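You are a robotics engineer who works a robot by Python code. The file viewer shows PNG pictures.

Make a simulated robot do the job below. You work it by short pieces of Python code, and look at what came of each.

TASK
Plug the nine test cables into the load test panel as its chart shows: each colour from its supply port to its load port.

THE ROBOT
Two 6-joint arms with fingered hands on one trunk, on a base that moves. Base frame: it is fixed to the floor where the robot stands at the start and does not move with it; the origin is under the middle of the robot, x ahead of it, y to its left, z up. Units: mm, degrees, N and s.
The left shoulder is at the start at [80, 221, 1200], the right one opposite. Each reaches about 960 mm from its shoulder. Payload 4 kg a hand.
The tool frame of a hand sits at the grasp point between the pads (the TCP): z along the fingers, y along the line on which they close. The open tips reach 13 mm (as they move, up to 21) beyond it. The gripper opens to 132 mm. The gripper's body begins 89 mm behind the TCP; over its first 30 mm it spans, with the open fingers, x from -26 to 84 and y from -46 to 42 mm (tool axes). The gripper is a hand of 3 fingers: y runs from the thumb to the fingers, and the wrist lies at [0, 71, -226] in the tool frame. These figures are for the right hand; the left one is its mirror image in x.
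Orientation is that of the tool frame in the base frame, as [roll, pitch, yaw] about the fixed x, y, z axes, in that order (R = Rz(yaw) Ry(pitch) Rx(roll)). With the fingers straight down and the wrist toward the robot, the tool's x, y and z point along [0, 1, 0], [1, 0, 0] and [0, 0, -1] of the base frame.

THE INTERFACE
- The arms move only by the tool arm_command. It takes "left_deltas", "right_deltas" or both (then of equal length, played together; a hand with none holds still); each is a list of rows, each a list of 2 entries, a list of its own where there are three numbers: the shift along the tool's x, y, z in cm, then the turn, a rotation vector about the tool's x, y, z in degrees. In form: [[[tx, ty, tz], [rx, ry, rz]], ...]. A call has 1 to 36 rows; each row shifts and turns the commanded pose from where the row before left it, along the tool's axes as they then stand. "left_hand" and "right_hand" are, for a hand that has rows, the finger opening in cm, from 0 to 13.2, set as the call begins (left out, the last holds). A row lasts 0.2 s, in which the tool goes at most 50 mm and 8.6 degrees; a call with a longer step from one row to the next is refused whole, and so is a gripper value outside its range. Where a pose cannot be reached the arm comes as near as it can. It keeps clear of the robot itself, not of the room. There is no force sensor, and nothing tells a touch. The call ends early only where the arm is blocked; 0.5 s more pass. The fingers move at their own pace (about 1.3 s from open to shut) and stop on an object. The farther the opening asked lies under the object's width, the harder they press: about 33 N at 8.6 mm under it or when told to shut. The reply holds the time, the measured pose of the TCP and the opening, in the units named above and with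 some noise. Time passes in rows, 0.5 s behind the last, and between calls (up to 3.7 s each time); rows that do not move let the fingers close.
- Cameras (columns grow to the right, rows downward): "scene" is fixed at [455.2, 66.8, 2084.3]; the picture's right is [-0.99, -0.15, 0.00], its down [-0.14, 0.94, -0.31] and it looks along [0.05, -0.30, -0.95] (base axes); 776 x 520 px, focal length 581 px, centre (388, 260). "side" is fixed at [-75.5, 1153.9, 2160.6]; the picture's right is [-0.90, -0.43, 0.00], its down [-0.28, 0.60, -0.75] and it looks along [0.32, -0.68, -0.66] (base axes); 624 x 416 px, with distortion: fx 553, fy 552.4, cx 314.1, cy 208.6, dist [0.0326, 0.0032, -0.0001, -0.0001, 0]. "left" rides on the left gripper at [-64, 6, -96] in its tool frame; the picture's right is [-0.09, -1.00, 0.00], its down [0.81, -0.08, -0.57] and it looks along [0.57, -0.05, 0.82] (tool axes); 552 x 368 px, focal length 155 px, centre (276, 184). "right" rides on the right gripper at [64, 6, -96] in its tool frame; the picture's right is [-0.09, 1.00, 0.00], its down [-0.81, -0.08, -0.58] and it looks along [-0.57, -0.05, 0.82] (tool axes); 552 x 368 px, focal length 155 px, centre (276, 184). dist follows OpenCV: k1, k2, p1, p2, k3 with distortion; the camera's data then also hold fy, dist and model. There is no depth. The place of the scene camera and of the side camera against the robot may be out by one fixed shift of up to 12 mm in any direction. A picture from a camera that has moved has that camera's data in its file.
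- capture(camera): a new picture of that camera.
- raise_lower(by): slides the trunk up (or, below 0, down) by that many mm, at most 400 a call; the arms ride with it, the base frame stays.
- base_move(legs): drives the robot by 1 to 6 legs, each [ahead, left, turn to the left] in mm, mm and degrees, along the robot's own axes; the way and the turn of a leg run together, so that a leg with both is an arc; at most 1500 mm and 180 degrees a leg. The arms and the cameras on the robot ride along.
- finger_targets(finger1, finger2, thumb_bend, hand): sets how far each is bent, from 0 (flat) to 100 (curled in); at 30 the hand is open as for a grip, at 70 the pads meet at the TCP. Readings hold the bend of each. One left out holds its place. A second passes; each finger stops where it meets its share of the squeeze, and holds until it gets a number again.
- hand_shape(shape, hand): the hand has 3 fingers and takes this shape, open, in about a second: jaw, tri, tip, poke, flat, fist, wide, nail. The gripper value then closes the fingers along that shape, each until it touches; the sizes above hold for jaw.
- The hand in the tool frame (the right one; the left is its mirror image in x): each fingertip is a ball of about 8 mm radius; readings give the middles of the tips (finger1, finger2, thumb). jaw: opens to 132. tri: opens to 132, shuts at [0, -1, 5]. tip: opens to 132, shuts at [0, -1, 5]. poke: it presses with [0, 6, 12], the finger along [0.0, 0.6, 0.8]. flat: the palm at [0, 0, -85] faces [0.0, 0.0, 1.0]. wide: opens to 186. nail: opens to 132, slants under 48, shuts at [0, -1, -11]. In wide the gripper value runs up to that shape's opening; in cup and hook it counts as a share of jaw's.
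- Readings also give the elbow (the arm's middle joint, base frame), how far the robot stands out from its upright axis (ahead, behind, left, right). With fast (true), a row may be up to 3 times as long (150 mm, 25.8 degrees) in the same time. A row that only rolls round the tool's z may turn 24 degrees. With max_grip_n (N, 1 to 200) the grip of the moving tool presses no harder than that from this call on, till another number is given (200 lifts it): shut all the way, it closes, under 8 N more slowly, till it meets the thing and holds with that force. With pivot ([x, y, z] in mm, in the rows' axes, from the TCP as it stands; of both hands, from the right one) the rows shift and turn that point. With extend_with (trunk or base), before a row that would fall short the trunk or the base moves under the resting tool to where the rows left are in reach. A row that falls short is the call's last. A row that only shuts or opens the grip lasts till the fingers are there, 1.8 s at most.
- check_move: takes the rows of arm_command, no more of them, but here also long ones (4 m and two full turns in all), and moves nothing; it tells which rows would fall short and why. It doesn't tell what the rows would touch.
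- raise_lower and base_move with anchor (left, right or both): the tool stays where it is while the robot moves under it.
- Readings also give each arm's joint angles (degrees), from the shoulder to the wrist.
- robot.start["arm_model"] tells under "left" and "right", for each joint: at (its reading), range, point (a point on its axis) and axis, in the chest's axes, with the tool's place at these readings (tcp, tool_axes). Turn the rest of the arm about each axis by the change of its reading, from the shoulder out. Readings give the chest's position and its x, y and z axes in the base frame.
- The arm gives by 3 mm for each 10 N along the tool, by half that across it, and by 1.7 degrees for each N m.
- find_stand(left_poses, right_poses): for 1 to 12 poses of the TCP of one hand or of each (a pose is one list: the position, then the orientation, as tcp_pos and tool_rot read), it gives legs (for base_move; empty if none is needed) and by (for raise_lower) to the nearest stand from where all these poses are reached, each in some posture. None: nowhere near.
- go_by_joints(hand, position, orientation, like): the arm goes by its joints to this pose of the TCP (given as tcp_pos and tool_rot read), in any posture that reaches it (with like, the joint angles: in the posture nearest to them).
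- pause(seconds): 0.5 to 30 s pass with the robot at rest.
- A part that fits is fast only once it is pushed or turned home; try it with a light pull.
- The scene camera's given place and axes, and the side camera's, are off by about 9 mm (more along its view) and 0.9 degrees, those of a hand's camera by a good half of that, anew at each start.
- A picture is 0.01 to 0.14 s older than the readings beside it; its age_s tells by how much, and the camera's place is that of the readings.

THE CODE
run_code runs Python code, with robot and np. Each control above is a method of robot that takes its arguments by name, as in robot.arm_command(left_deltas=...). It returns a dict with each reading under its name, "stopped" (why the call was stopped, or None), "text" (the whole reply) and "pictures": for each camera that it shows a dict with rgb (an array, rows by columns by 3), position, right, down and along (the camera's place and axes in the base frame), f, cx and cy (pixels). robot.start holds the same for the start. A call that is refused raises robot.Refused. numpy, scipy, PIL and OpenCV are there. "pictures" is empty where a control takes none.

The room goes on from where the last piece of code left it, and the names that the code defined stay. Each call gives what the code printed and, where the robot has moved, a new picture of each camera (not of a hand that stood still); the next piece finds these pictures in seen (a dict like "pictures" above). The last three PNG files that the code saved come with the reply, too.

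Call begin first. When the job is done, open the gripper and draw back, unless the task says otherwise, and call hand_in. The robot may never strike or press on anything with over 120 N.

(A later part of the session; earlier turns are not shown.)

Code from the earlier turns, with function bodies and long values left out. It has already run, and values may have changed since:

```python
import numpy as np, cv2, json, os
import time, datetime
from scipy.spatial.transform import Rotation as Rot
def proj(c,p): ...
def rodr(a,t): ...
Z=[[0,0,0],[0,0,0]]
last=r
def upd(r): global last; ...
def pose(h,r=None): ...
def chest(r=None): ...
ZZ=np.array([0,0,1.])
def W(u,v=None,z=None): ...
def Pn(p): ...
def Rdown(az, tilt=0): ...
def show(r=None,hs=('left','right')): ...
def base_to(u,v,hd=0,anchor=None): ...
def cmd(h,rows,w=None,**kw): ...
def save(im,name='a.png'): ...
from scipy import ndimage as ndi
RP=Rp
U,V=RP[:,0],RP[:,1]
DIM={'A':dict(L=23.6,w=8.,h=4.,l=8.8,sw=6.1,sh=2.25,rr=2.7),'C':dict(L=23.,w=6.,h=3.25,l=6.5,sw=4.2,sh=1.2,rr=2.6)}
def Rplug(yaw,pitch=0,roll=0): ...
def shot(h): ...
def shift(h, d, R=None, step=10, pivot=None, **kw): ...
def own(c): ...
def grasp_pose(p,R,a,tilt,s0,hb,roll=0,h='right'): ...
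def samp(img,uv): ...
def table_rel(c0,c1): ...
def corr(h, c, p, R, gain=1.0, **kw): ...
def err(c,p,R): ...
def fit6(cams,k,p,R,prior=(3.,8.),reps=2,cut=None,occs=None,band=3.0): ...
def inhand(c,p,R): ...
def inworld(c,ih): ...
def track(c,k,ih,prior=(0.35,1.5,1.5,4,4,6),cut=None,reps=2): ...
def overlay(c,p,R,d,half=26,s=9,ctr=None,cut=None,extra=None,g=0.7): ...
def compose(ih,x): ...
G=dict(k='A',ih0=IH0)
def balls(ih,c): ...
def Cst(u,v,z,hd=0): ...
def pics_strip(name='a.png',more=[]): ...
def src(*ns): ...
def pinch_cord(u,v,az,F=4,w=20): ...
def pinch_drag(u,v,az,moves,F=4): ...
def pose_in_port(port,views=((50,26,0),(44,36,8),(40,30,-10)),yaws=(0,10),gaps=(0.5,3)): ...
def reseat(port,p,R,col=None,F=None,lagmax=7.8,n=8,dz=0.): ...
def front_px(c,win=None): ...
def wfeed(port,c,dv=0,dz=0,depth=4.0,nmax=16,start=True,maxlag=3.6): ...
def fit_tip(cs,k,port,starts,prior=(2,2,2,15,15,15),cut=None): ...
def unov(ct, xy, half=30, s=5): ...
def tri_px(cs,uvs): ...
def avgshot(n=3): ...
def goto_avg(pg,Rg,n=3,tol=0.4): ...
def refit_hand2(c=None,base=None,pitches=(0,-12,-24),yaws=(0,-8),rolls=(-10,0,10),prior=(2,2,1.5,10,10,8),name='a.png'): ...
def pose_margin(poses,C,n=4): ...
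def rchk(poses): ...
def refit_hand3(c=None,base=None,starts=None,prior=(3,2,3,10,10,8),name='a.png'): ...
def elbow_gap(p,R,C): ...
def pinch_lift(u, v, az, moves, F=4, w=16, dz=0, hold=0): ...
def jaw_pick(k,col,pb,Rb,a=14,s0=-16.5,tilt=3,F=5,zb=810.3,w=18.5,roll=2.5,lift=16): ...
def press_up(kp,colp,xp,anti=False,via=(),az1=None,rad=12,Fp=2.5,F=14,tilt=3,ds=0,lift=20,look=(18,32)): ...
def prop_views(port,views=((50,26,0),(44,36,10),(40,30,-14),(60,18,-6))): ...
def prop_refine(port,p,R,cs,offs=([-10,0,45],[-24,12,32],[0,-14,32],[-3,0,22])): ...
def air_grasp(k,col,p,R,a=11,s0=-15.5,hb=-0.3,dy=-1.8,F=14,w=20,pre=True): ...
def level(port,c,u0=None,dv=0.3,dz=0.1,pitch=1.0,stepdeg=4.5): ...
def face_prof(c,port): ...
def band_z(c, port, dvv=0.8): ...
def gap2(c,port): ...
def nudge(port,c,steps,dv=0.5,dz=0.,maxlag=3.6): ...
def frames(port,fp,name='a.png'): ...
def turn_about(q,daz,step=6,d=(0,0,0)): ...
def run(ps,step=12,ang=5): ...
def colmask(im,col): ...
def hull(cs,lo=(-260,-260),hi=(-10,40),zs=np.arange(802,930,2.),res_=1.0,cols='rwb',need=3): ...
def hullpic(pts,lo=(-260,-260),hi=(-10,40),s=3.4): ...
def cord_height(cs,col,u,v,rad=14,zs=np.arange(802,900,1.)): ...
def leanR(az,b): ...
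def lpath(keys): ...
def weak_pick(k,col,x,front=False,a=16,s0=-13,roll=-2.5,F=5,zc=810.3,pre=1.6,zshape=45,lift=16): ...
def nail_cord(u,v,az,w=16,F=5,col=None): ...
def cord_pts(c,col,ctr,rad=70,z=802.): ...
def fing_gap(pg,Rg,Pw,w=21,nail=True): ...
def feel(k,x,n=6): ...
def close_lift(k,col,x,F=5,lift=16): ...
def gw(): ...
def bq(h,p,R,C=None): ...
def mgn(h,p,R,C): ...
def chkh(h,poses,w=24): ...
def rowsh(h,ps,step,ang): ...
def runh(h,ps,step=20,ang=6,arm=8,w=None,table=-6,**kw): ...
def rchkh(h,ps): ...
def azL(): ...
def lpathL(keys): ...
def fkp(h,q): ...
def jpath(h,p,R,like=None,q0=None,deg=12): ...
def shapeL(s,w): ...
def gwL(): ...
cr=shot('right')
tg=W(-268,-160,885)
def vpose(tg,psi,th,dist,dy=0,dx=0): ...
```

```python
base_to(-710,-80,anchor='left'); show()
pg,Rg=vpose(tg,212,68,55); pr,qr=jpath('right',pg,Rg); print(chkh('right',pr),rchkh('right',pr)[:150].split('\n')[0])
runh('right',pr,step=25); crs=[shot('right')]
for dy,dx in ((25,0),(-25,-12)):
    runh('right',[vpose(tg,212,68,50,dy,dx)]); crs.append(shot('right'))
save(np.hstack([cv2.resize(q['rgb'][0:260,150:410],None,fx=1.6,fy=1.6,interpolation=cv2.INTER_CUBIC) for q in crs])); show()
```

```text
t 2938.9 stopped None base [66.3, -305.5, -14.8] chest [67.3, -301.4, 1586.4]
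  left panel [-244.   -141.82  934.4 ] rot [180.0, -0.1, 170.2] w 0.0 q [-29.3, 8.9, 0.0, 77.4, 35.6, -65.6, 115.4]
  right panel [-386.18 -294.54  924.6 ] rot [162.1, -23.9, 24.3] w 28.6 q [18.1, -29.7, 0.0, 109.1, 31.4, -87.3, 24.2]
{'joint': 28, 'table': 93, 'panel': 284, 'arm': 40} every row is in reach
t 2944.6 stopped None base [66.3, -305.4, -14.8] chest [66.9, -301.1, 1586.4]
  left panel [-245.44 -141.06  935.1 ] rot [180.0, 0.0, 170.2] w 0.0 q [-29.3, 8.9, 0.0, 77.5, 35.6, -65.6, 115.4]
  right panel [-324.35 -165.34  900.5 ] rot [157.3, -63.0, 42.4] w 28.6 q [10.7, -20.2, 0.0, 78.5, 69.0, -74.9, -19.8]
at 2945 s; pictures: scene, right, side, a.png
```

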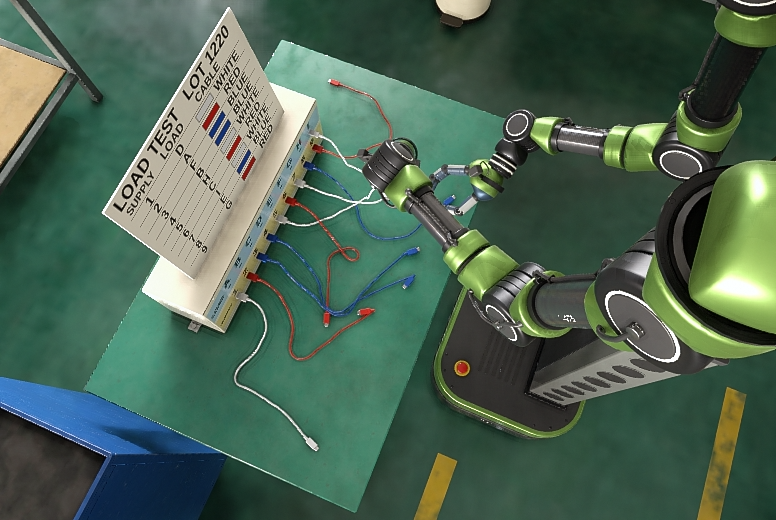

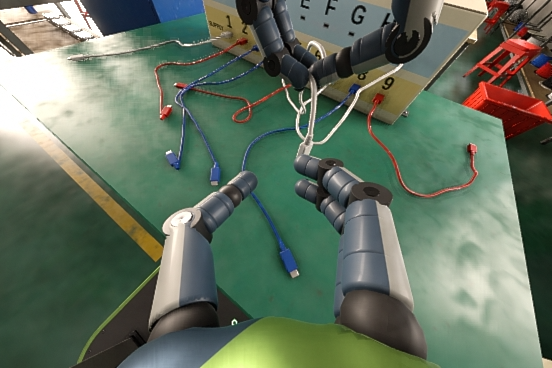

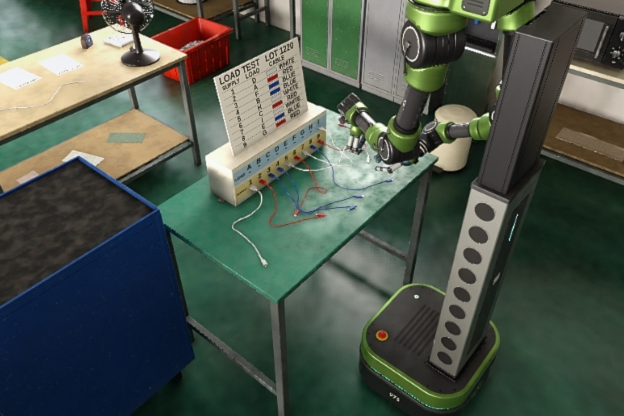

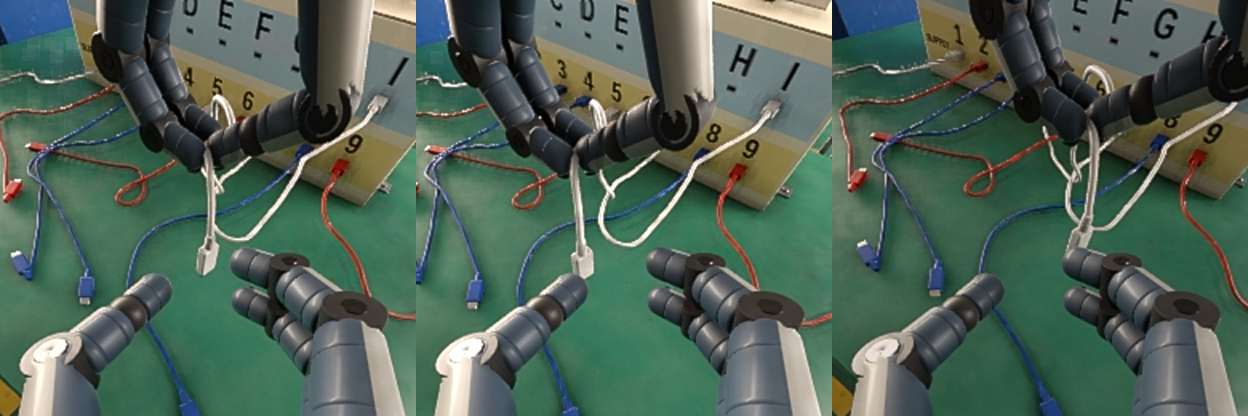

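```python
def find_hang(cs,col,ctr,rad=35,rz=40,st=1.5):
    g=np.mgrid[-rad:rad+.1:st,-rad:rad+.1:st,-rz:rz+.1:st]; sh=g.shape[1:]; Pw=ctr+g.reshape(3,-1).T@RP.T; acc=0; n=0
    for q in cs:
        uv=proj(q,Pw); ok=samp(own(q).astype(np.float32),uv)<0.1; acc=acc+ok*samp(colmask(q['rgb'],col).astype(np.float32),uv); n=n+ok
    vol=(np.where(n>=2,acc/np.maximum(n,1),0)**3).reshape(sh); s=ndi.gaussian_filter(vol,(3.5/st,3.5/st,6/st)); i=s.argmax(); return Pw[i],s.ravel()[i]
def fit_hang(cs,ctr,psi,ths=(60,85),rolls=(-60,-30,0,30,60,90)):
    best=[]; oc=[own(q) for q in cs]
    for th in ths:
        for rl in rolls:
            R=Rplug(psi,-th,rl); p,R,x,e=fit6(cs,'C',ctr+R@[11.5,0,0],R,prior=(5,5,5,25,25,25),occs=oc,reps=2); best.append((e,p,R))
    best.sort(key=lambda t:t[0])
    for e,p,R in best[:4]: print('%.2f'%e,Pn(p).round(1),'axis',(R[:,0]@RP).round(2),'normal',(R[:,2]@RP).round(2))
    return best[0][1:]
ct=tri_px(crs,[(279.4,161.9),(254.4,164.4),(303.8,151.9)]); print(Pn(ct)); ct2,s_=find_hang(crs,'w',pose('left')[0]+RP@[-25,-10,-55]); print(Pn(ct2),s_)
t0=time.time(); ph,Rh=fit_hang(crs,ct,212); print(time.time()-t0)
save(np.vstack([np.hstack([overlay(q,ph,Rh,d,half=22,s=7)[::-1,::-1] for q in crs]) for d in (None,DIM['C'])]))
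```

```text
[-274.87 -166.35  894.69]
[-270.94 -163.56  889.6 ] 0.8165458430066962
0.84 [-276.6 -167.   885.2] axis [-0.   -0.02 -1.  ] normal [-0.21 -0.98  0.02]
0.84 [-274.9 -166.2  882.6] axis [-0.02 -0.03 -1.  ] normal [-0.19 -0.98  0.03]
0.85 [-276.1 -166.8  884.6] axis [-0.   -0.03 -1.  ] normal [-0.23 -0.97  0.03]
0.85 [-275.2 -166.1  885.4] axis [ 0.05  0.02 -1.  ] normal [-0.25 -0.97 -0.03]
50.21901535987854
at 2945 s; pictures: a.png
```

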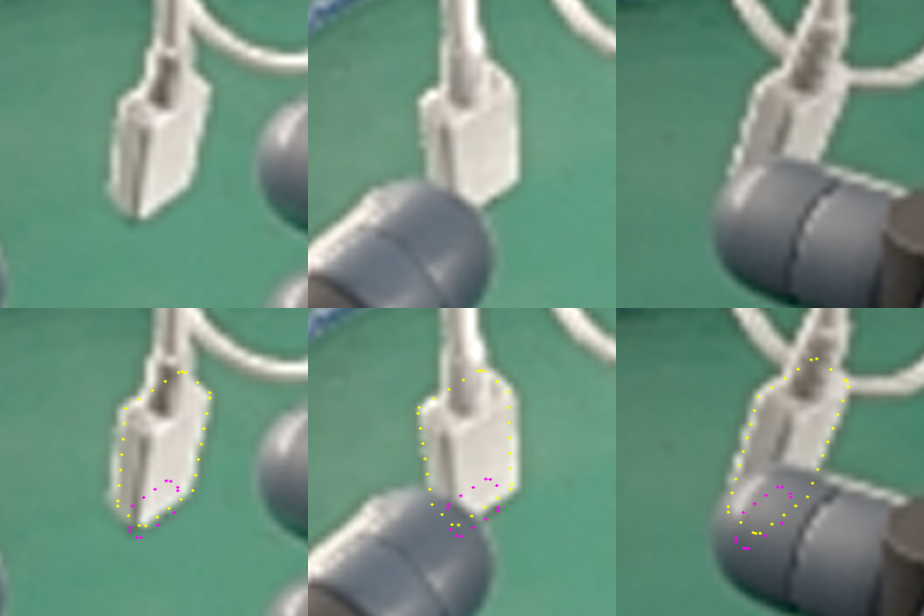

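```python
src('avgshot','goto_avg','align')
def turnL(q,daz,d=(0,0,0)):
    p0,R0=pose('left'); n=int(np.ceil(abs(daz)/15)); ps=[]
    for s in np.arange(1,n+1)/n:
        T=rodr([0,0,1],np.radians(daz*s)); ps.append((q+T@(p0-q)+RP@np.array(d,float)*s,T@R0))
    return ps
ps=turnL(ph,-32); print(chkh('left',ps)); runh('left',ps,ang=4); upd(robot.pause(seconds=2))
Rh=rodr([0,0,1],np.radians(-32))@Rh; tg=ph-Rh@[12,0,0]; crs=[]
for psi,th,dist,dy,dx in ((210,75,40,-6,-12),(226,80,35,0,-14),(238,75,38,6,-12)):
    ps=[vpose(tg,psi,th,dist,dy,dx)]; print(chkh('right',ps)); runh('right',ps); crs.append(shot('right'))
crs=[table_rel(crs[1],q) if i!=1 else q for i,q in enumerate(crs)]; print([q.get('dx') for q in crs])
ct2,s_=find_hang(crs,'w',tg,rad=20,rz=20); print(Pn(ct2),s_); ph,Rh=fit_hang(crs,ct2+ZZ*3,226,ths=(88,),rolls=(-20,20))
save(np.vstack([np.hstack([overlay(q,ph,Rh,d,half=22,s=7)[::-1,::-1] for q in crs]) for d in (None,DIM['C'])]))
```

```text
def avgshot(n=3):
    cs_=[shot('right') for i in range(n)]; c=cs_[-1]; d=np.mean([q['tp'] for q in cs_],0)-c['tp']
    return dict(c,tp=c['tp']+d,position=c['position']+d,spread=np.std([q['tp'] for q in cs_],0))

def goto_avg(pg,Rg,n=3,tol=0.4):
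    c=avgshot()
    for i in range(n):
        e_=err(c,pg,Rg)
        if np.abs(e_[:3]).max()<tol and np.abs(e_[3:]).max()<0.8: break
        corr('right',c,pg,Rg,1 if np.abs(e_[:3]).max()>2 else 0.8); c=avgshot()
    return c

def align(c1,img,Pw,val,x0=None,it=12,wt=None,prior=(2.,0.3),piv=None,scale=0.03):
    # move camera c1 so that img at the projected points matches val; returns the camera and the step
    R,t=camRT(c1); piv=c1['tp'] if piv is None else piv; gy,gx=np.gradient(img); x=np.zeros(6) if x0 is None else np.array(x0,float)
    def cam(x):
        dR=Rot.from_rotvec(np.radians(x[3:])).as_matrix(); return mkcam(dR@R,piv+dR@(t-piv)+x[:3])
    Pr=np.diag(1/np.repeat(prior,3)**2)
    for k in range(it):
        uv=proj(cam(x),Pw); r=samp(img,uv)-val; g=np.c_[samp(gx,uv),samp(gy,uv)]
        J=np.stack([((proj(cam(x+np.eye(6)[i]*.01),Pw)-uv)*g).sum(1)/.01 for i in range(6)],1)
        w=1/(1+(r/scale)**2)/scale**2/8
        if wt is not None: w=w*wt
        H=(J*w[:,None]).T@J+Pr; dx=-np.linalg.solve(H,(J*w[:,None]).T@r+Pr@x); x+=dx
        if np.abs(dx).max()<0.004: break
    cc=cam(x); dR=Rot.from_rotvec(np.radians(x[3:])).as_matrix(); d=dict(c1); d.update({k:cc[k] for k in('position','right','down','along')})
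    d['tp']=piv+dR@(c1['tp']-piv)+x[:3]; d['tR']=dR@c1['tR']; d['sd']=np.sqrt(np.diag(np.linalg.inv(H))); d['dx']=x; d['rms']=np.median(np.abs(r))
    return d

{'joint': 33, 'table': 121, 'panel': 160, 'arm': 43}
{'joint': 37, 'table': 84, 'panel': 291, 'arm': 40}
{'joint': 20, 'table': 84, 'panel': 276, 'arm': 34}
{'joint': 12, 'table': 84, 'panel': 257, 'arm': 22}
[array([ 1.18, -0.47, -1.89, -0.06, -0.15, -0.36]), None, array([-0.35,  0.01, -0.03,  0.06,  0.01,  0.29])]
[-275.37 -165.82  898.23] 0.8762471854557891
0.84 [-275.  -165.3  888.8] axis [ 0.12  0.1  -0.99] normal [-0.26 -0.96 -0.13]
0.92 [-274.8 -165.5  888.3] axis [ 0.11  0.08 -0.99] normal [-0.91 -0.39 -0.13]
at 2952 s; pictures: scene, right, left, side, a.png
```

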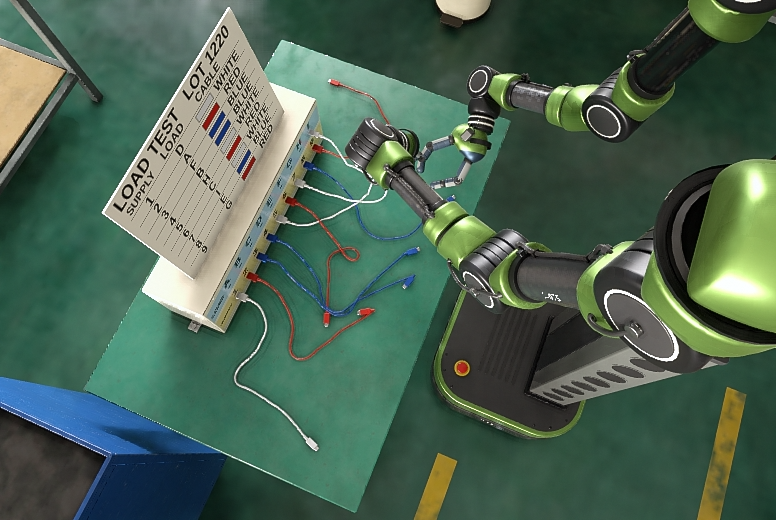

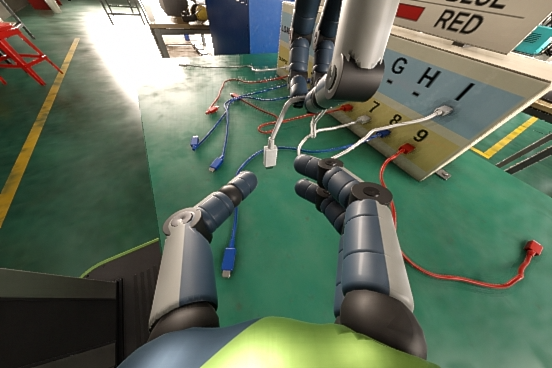

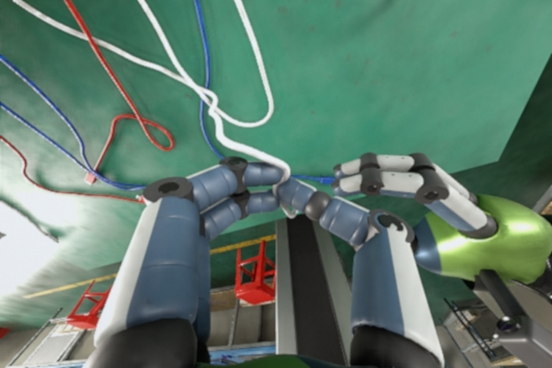

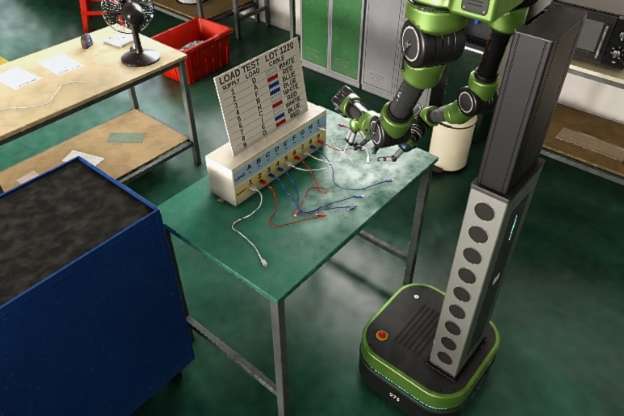

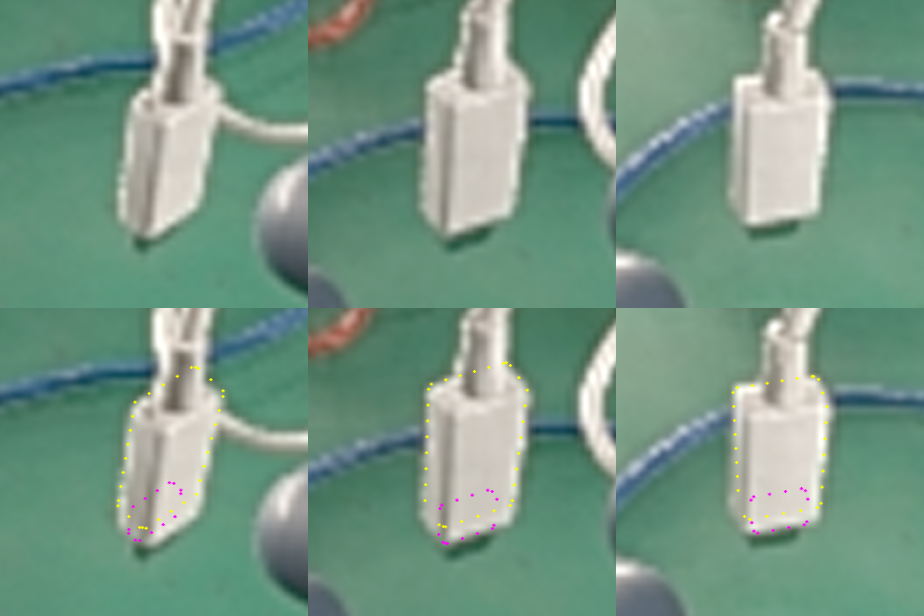

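```python
for st,dv_ in (((-710,-160),50),((-710,-200),40),((-730,-230),30)):
    C=Cst(*st,1586); print(st,mgn('left',pose('left')[0]+V*dv_,Rdown(175),C)[0],[mgn('right',*vpose(tg+V*dv_,psi,83,10),C)[0] for psi in (225,240,255,265)])
base_to(-715,-200,anchor='left'); runh('left',turnL(ph,22,d=(0,40,0)),step=8,ang=4); upd(robot.pause(seconds=2)); show(); tg=tg+V*40
def views_hang(tg,psi,th=80,spec=((-22,-5,42,-6,-14),(0,0,32,0,-16),(10,-10,36,8,-12))):
    cs=[]
    for dp,dt,dist,dy,dx in spec:
        pg,Rg=vpose(tg,psi+dp,th+dt,dist,dy,dx); runh('right',[(pg,Rg)]); cs.append(shot('right'))
    return [table_rel(cs[1],q) if i!=1 else q for i,q in enumerate(cs)]
def hangpic(cs,p,R,name='a.png'): save(np.vstack([np.hstack([overlay(q,p,R,d,half=22,s=7)[::-1,::-1] for q in cs]) for d in (None,DIM['C'])]),name)
crs=views_hang(tg,250); ct2,s_=find_hang(crs,'w',tg,rad=20,rz=20); print(Pn(ct2),s_); ph,Rh=fit_hang(crs,ct2+ZZ*2,255,ths=(88,),rolls=(-25,0,25)); hangpic(crs,ph,Rh)
```

```text
(-710, -160) 33 [47, 31, -99, -99]
(-710, -200) 30 [52, 35, -99, -99]
(-730, -230) 29 [47, 34, -99, -99]
t 2959.9 stopped None base [24.0, -412.3, -15.1] chest [31.6, -415.0, 1586.0]
  left panel [-240.38 -104.25  935.8 ] rot [179.9, -0.2, 160.2] w 0.0 q [-8.4, 4.2, 0.0, 83.3, 40.0, -85.8, 91.1]
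  right panel [-300.02 -322.34  910.  ] rot [149.0, -69.0, 75.9] w 28.6 q [23.1, 0.6, 0.0, 56.3, 53.4, -103.8, -40.8]
[-276.87 -125.82  901.23] 0.8899066955474696
0.76 [-274.3 -123.4  888.6] axis [ 0.08  0.1  -0.99] normal [-0.28 -0.95 -0.12]
0.78 [-276.1 -125.1  889.6] axis [ 0.02  0.04 -1.  ] normal [-0.24 -0.97 -0.05]
0.78 [-276.4 -125.3  889.6] axis [ 0.03  0.05 -1.  ] normal [-0.3  -0.95 -0.06]
at 2965 s; pictures: scene, right, left, side, a.png
```

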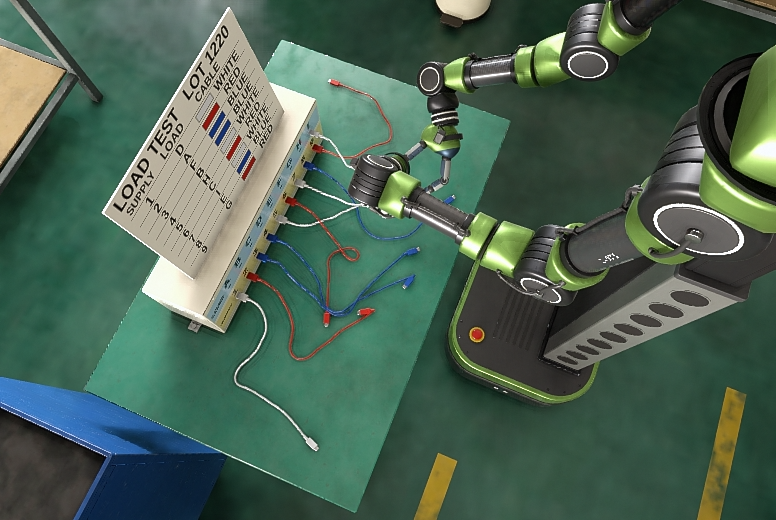

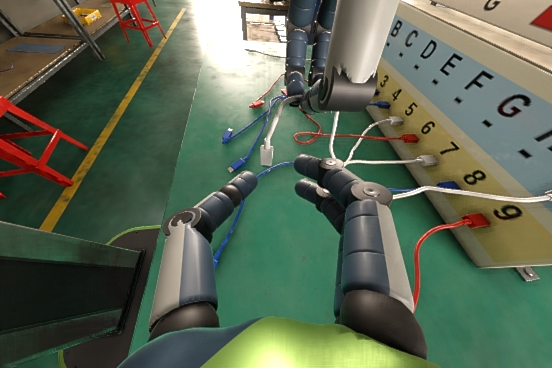

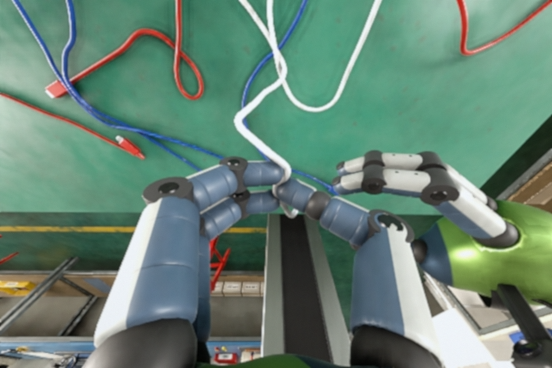

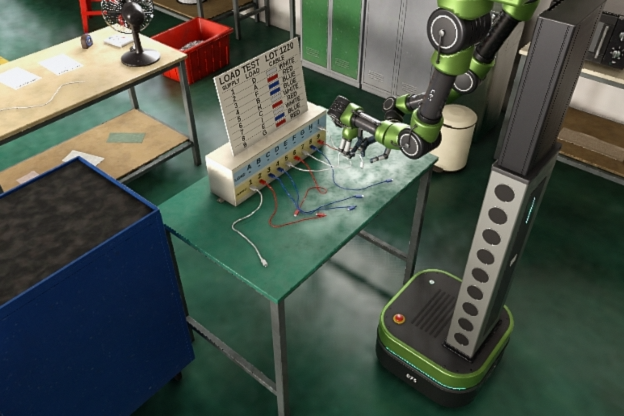

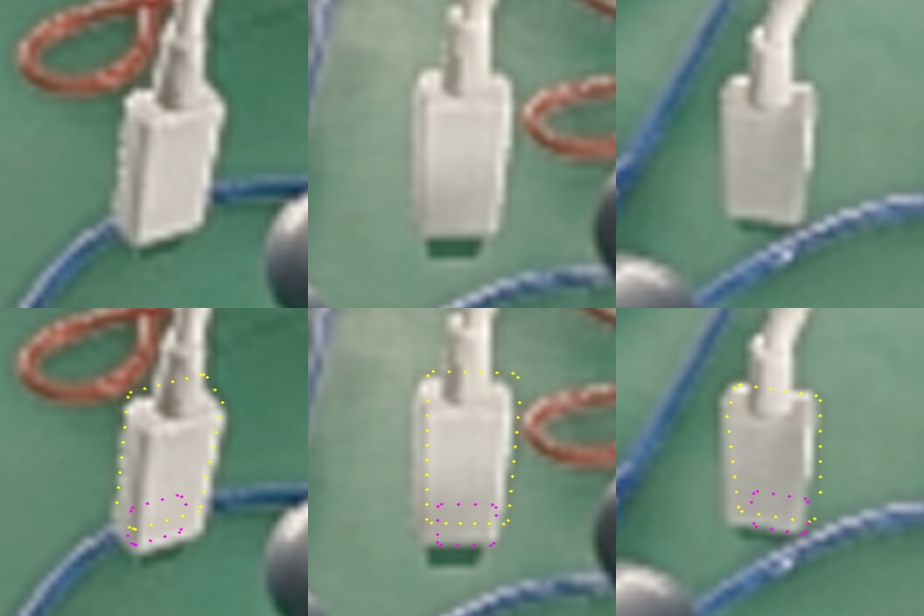

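```python
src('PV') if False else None
oc=[own(q) for q in crs]; best=[]
for dz in (-2,-4,-6):
  for dn in (0,4):
    R=Rplug(253,-89.5); p,R,x,e=fit6(crs,'C',W(-276.3,-125.2,889.6+dz)+R[:,2]*dn,R,prior=(3,3,3,10,3,3),occs=oc,reps=2); best.append((e,p,R)); print(dz,dn,'%.3f'%e,Pn(p).round(1),(R[:,0]@RP).round(2),(R[:,2]@RP).round(2))
e,ph,Rh=min(best,key=lambda t:t[0]); hangpic(crs,ph,Rh); print([q.get('dx') for q in crs])
```

```text
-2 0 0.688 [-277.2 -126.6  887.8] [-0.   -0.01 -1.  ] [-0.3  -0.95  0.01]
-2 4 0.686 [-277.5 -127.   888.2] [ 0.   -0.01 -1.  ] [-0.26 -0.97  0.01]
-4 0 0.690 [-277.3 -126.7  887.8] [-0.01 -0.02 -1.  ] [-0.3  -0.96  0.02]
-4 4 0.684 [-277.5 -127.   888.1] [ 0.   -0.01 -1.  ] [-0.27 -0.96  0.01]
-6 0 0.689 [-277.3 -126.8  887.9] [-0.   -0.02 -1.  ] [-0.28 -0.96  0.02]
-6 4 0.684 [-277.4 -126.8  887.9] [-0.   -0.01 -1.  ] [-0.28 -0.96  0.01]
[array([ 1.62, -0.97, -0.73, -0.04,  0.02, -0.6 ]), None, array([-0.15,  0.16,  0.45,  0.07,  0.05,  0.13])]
at 2965 s; pictures: a.png
```

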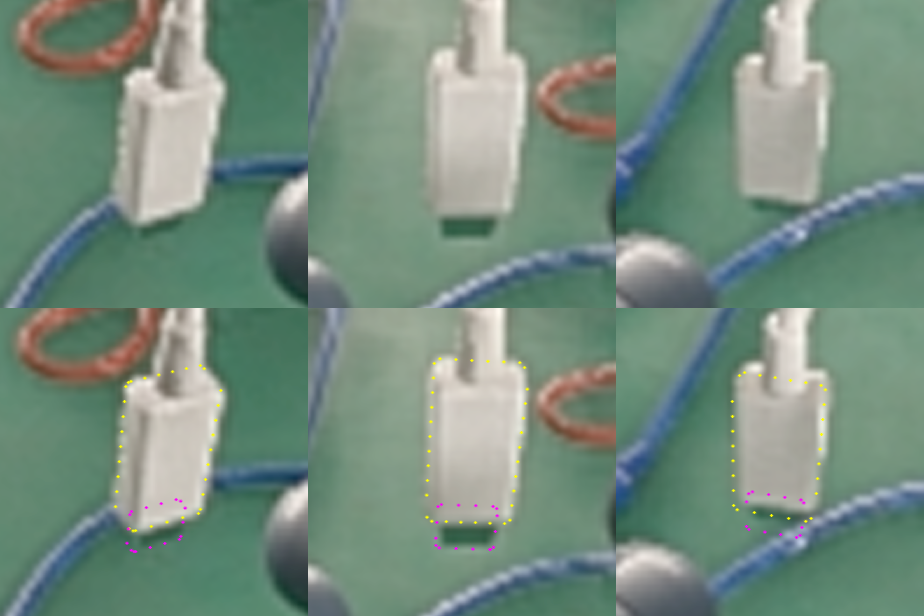

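```python
upd(robot.raise_lower(by=-70,anchor='both')); show()
pg,Rg=grasp_pose(ph,Rh,11,4,-15.5,-0.3); print(mgn('right',pg,Rg,chest()))
cref=crs[1]
def goto_rel(cref,pg,Rg,n=3,tol=0.5):
    c=table_rel(cref,shot('right'))
    for i in range(n):
        e_=err(c,pg,Rg)
        if np.abs(e_[:3]).max()<tol and np.abs(e_[3:]).max()<0.8: break
        corr('right',c,pg,Rg,1 if np.abs(e_[:3]).max()>2 else 0.75); c=table_rel(cref,shot('right'))
    return c
ps=[(pg-Rg[:,2]*28,Rg)]; print(chkh('right',ps)); runh('right',ps,w=26); ca=goto_rel(cref,pg-Rg[:,2]*20,Rg,1)
p1,R1,x,e=fit6(crs+[ca],'C',ph,Rh,prior=(3,3,3,10,3,3),occs=oc+[own(ca)],reps=2); print(x,e)
p2,R2,x,e=fit6([ca],'C',p1,R1,prior=(1,2,1,5,2,2),occs=[own(ca)],reps=2); print(x,e); hangpic(crs+[ca],p1,R1)
```

```text
t 2966.8 stopped None base [24.0, -412.3, -15.1] chest [30.7, -412.8, 1518.6]
  left panel [-240.32 -103.3   935.3 ] rot [-180.0, -0.1, 160.2] w 0.0 q [-8.3, 3.5, 0.0, 95.5, 40.0, -94.6, 98.4]
  right panel [-275.27 -166.33  914.2 ] rot [155.9, -64.4, 91.8] w 28.6 q [-5.7, 6.5, 0.0, 66.7, 56.8, -107.1, -20.8]
(17, array([ -8.03,   9.54,   0.  ,  48.43,  71.83, -98.  , -40.42]))
{'joint': 8, 'table': 83, 'panel': 226, 'arm': 18}
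[-0.06 -0.05  0.01  0.84  0.14 -0.29] 0.6491710413782783
[ 0.   -0.39  0.01 -1.07  0.31  0.84] 0.48462792264633386
at 2969 s; pictures: scene, right, side, a.png
```

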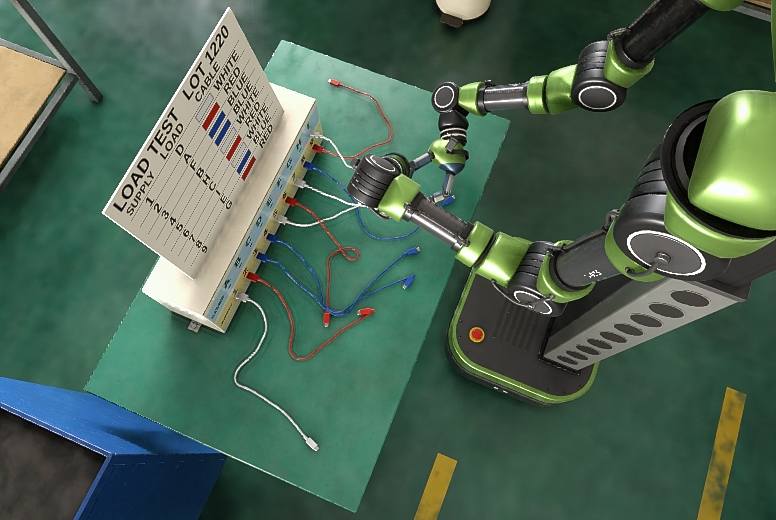

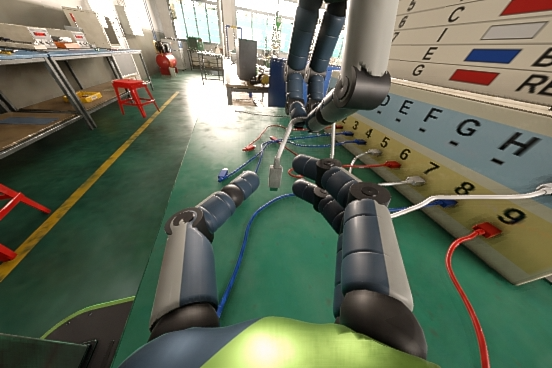

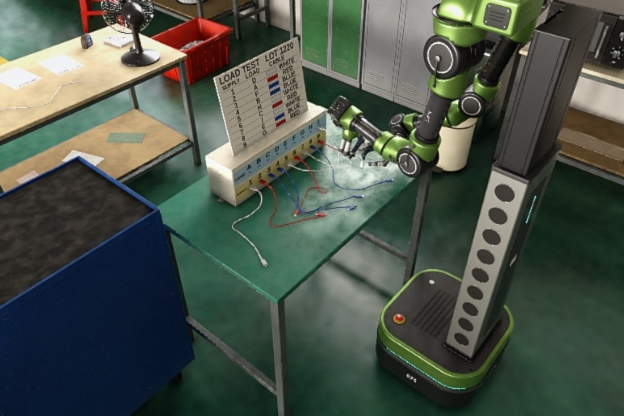

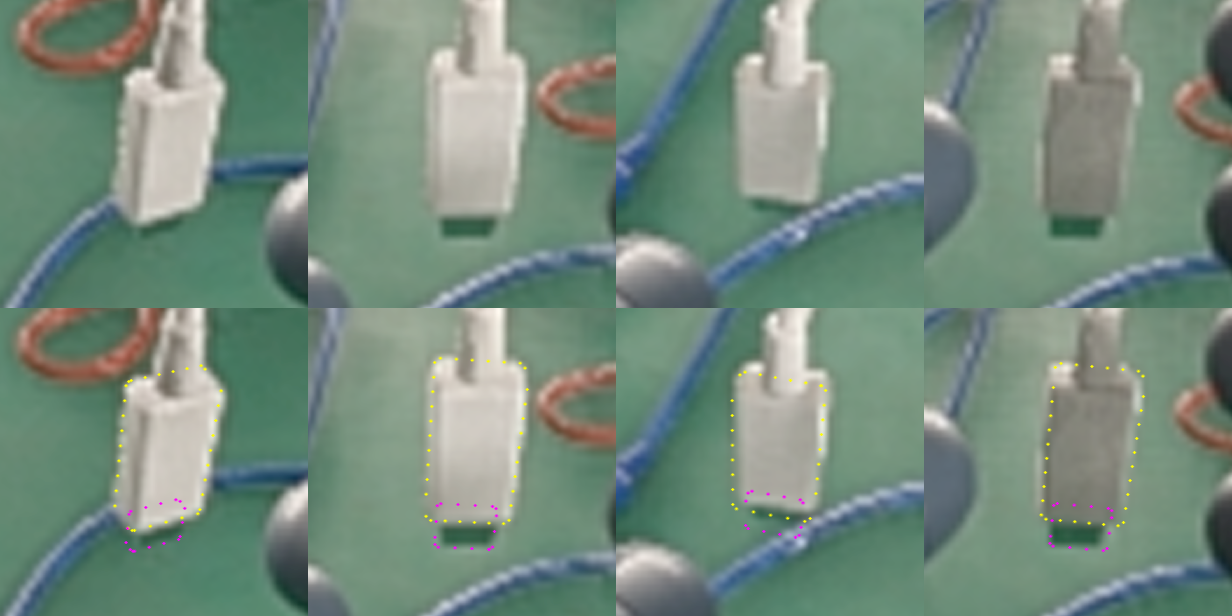

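```python
def hang_grasp(col,cref,p,R,a=11,tilt=4,s0=-15.5,hb=-0.6,dy=-1.8,F=14):
    pg,Rg=grasp_pose(p+R@[0,dy,0],R,a,tilt,s0,hb); cmd('right',[Z],w=23); c=goto_rel(cref,pg,Rg,n=4,tol=0.4); e_=err(c,pg,Rg)
    p2,R2,x,e=fit6([c],'C',p,R,prior=(0.5,1.5,0.5,3,2,2),occs=[own(c)],reps=2); print('err',e_,'moved',x,round(e,2))
    ih0=inhand(c,p2,R2); cmd('right',[Z,Z],w=0,max_grip_n=5); w1=gw(); cmd('right',[Z,Z],max_grip_n=F); c2=shot('right')
    G.clear(); G.update(k='C',col=col,ih0=ih0,front=False); ih,xx,e=track(c2,'C',ih0,prior=(0.7,2,1.5,5,4,8)); G['ih']=G['fit']=ih; G['pics']=[c,c2,c2]; G['c']=c2
    print('w',w1,gw(),'fit',xx,round(e,2),'balls',balls(ih,c2).ravel())
hang_grasp('w',cref,p1,R1); pics_strip()
```

```text
err [ 0.13  0.16 -0.29  0.2   0.18 -0.11] moved [ 0.13 -0.08  0.11  0.51  0.63  0.39] 0.61
w 3.7 4.5 fit [0.56 0.52 0.69 3.77 3.05 2.51] 1.18 balls [-34.58   1.95  -6.2  -11.04   8.43  -2.52 -19.87 -14.78  -0.63]
at 2973 s; pictures: scene, right, side, a.png
```

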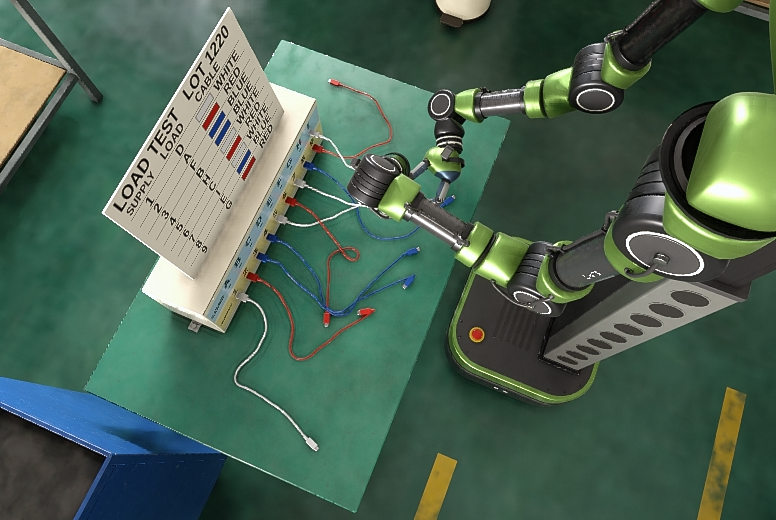

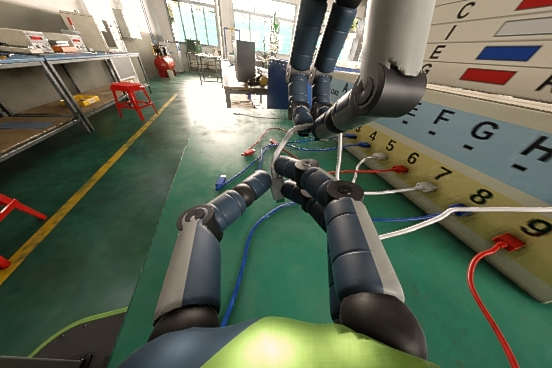

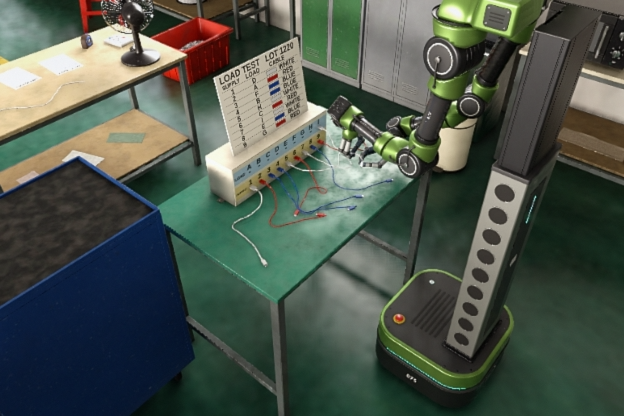

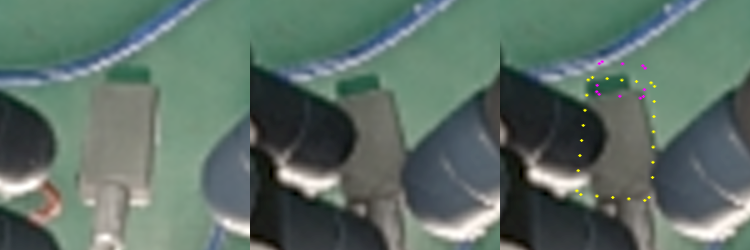

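```python
c=shot('right'); cl=shot('left'); print(np.array(last['right_fingertips']))
save(np.hstack([cv2.resize(q['rgb'][140:230,230:330],None,fx=6,fy=6,interpolation=cv2.INTER_CUBIC) for q in (G['pics'][0],c)])); save(cv2.resize(cl['rgb'][110:270,200:420],None,fx=4,fy=4,interpolation=cv2.INTER_CUBIC),'b.png')
print(balls(G['ih0'],G['pics'][0]))
```

```text
[[ 12.3   6.8   6.1]
 [-12.2   9.7   5. ]
 [ -0.4 -12.2   3.8]]
[[-36.6   14.07  -3.45]
 [-12.58  18.2   -0.9 ]
 [-17.48 -23.36  -0.75]]
at 2973 s; pictures: a.png, b.png
```

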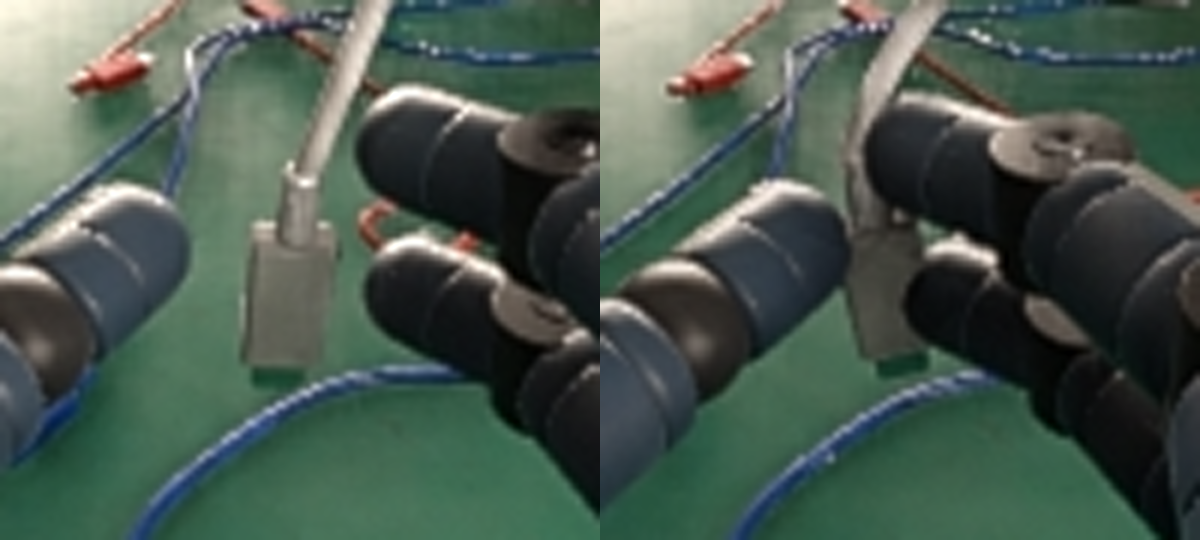

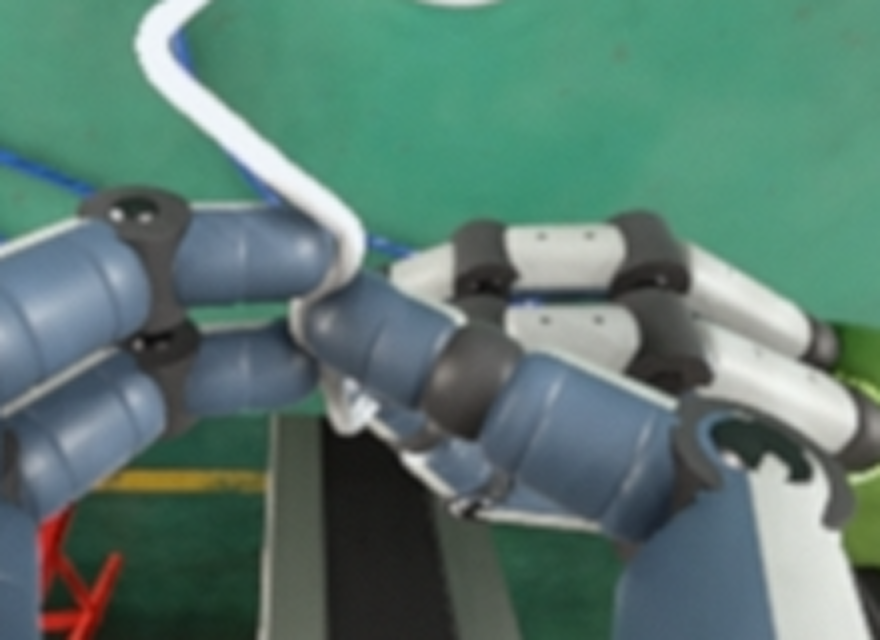

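```python
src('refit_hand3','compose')
best=[]
for rl in (-35,-15,0,15,35):
  for dz in (0,-3):
    ih,x,e=track(c,'C',compose(G['ih0'],np.array([0,1.5,dz,rl,0,12])),prior=(1.5,2,2.5,10,8,8)); best.append((e,ih))
best.sort(key=lambda t:t[0])
for e,ih in best[:6]: print(round(e,2),np.r_[G['ih0'][1].T@(ih[0]-G['ih0'][0]),np.degrees(Rot.from_matrix(G['ih0'][1].T@ih[1]).as_rotvec())],balls(ih,c).ravel())
save(np.hstack([overlay(c,*inworld(c,best[i][1]),d,half=20,s=9) for i,d in ((0,None),(0,DIM['C']),(2,DIM['C']))]))
```

```text
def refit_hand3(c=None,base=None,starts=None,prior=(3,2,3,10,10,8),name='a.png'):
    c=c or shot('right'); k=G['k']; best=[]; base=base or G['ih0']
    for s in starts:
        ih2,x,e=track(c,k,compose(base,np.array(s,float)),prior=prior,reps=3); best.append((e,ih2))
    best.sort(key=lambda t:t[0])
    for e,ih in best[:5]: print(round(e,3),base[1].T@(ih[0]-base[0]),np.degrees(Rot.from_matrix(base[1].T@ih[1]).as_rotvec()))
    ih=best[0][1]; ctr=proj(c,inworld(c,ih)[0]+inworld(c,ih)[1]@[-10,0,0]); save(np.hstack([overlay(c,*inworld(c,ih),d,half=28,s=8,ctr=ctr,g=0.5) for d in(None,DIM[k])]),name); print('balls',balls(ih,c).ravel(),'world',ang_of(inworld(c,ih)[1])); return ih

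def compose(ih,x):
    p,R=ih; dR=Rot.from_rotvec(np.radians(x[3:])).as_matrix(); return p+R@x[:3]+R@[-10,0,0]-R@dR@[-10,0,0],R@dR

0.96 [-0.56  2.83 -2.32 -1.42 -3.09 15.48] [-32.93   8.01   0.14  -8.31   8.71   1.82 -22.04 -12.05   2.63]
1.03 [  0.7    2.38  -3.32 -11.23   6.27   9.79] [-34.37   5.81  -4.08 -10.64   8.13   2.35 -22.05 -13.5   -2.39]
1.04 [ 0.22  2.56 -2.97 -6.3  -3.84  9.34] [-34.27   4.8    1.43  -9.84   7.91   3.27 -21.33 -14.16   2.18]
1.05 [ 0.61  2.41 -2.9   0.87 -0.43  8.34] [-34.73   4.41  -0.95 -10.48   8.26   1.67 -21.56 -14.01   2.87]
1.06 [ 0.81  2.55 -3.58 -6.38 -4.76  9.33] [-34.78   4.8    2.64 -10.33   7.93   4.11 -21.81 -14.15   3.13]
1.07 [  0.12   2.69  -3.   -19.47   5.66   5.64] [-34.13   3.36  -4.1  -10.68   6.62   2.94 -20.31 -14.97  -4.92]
at 2973 s; pictures: a.png
```

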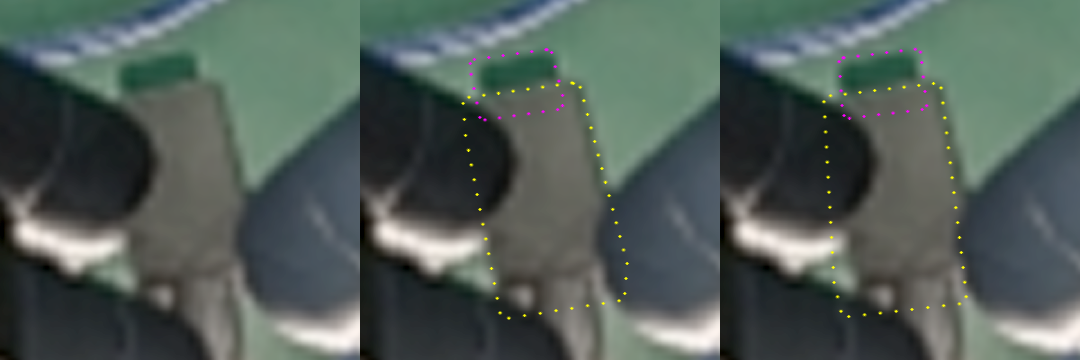

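```python
q_=inworld(c,best[0][1]); q_=q_[0]-q_[1]@[20,0,0]
ps=turn_about(q_,-42,d=(-3,1,0)); print(chkh('right',ps),rchkh('right',ps)[:80]); runh('right',ps,ang=5)
cmd('right',[Z],w=30,max_grip_n=30); shift('right',-pose('right')[1][:,2]*30); upd(robot.pause(seconds=2))
tg=ph-Rh@[12,0,0]
def views_hang(tg,psi,th=82,spec=((-26,0,30,-3,-14),(0,0,26,0,-14),(20,-4,30,4,-14))):
    cs=[]
    for dp,dt,dist,dy,dx in spec:
        pg,Rg=vpose(tg,psi+dp,th+dt,dist,dy,dx); runh('right',[(pg,Rg)]); cs.append(avgshot(3))
    return cs
def fit_hang(cs,ctr,psis,prior=(3,3,3,12,3,3)):
    best=[]; oc=[own(q) for q in cs]
    for psi in psis:
        R=Rplug(psi,-89.5); p,R,x,e=fit6(cs,'C',ctr+R@[13,0,0],R,prior=prior,occs=oc,reps=2); best.append((e,p,R))
    best.sort(key=lambda t:t[0])
    for e,p,R in best[:3]: n=R[:,2]@RP; print('%.3f'%e,Pn(p).round(1),'axis',(R[:,0]@RP).round(2),'normal %.0f'%(np.degrees(np.arctan2(n[1],n[0]))%360))
    return best[0][1:]
raw=views_hang(tg,232); crs=[table_rel(raw[1],q) if i!=1 else q for i,q in enumerate(raw)]; print([q.get('dx') for q in crs])
ct2,s_=find_hang(crs,'w',tg,rad=16,rz=16); print(Pn(ct2),s_); ph,Rh=fit_hang(crs,ct2,(205,235,265)); hangpic(crs,ph,Rh)
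n=Rh[:,2]@RP; fit_hang(raw,ph-Rh@[13,0,0],(np.degrees(np.arctan2(n[1],n[0])),));
```

```text
{'joint': 19, 'table': 79, 'panel': 237, 'arm': 10} every row is in reach
right fingertips at the last pose, as now bent (base frame
[array([ 0.33, -1.35, -1.27, -0.11, -0.26, -0.44]), None, array([-1.66, -1.49,  2.75,  0.2 , -0.05,  0.43])]
[-275.49 -121.81  899.12] 0.7612262640338716
0.800 [-278.1 -123.8  885. ] axis [-0.01 -0.01 -1.  ] normal 221
0.825 [-277.7 -123.2  884.4] axis [-0.02 -0.01 -1.  ] normal 213
0.970 [-279.6 -124.8  886.4] axis [-0.04 -0.02 -1.  ] normal 262
0.772 [-276.1 -121.1  882.8] axis [-0.02 -0.02 -1.  ] normal 219
at 2984 s; pictures: scene, right, side, a.png
```

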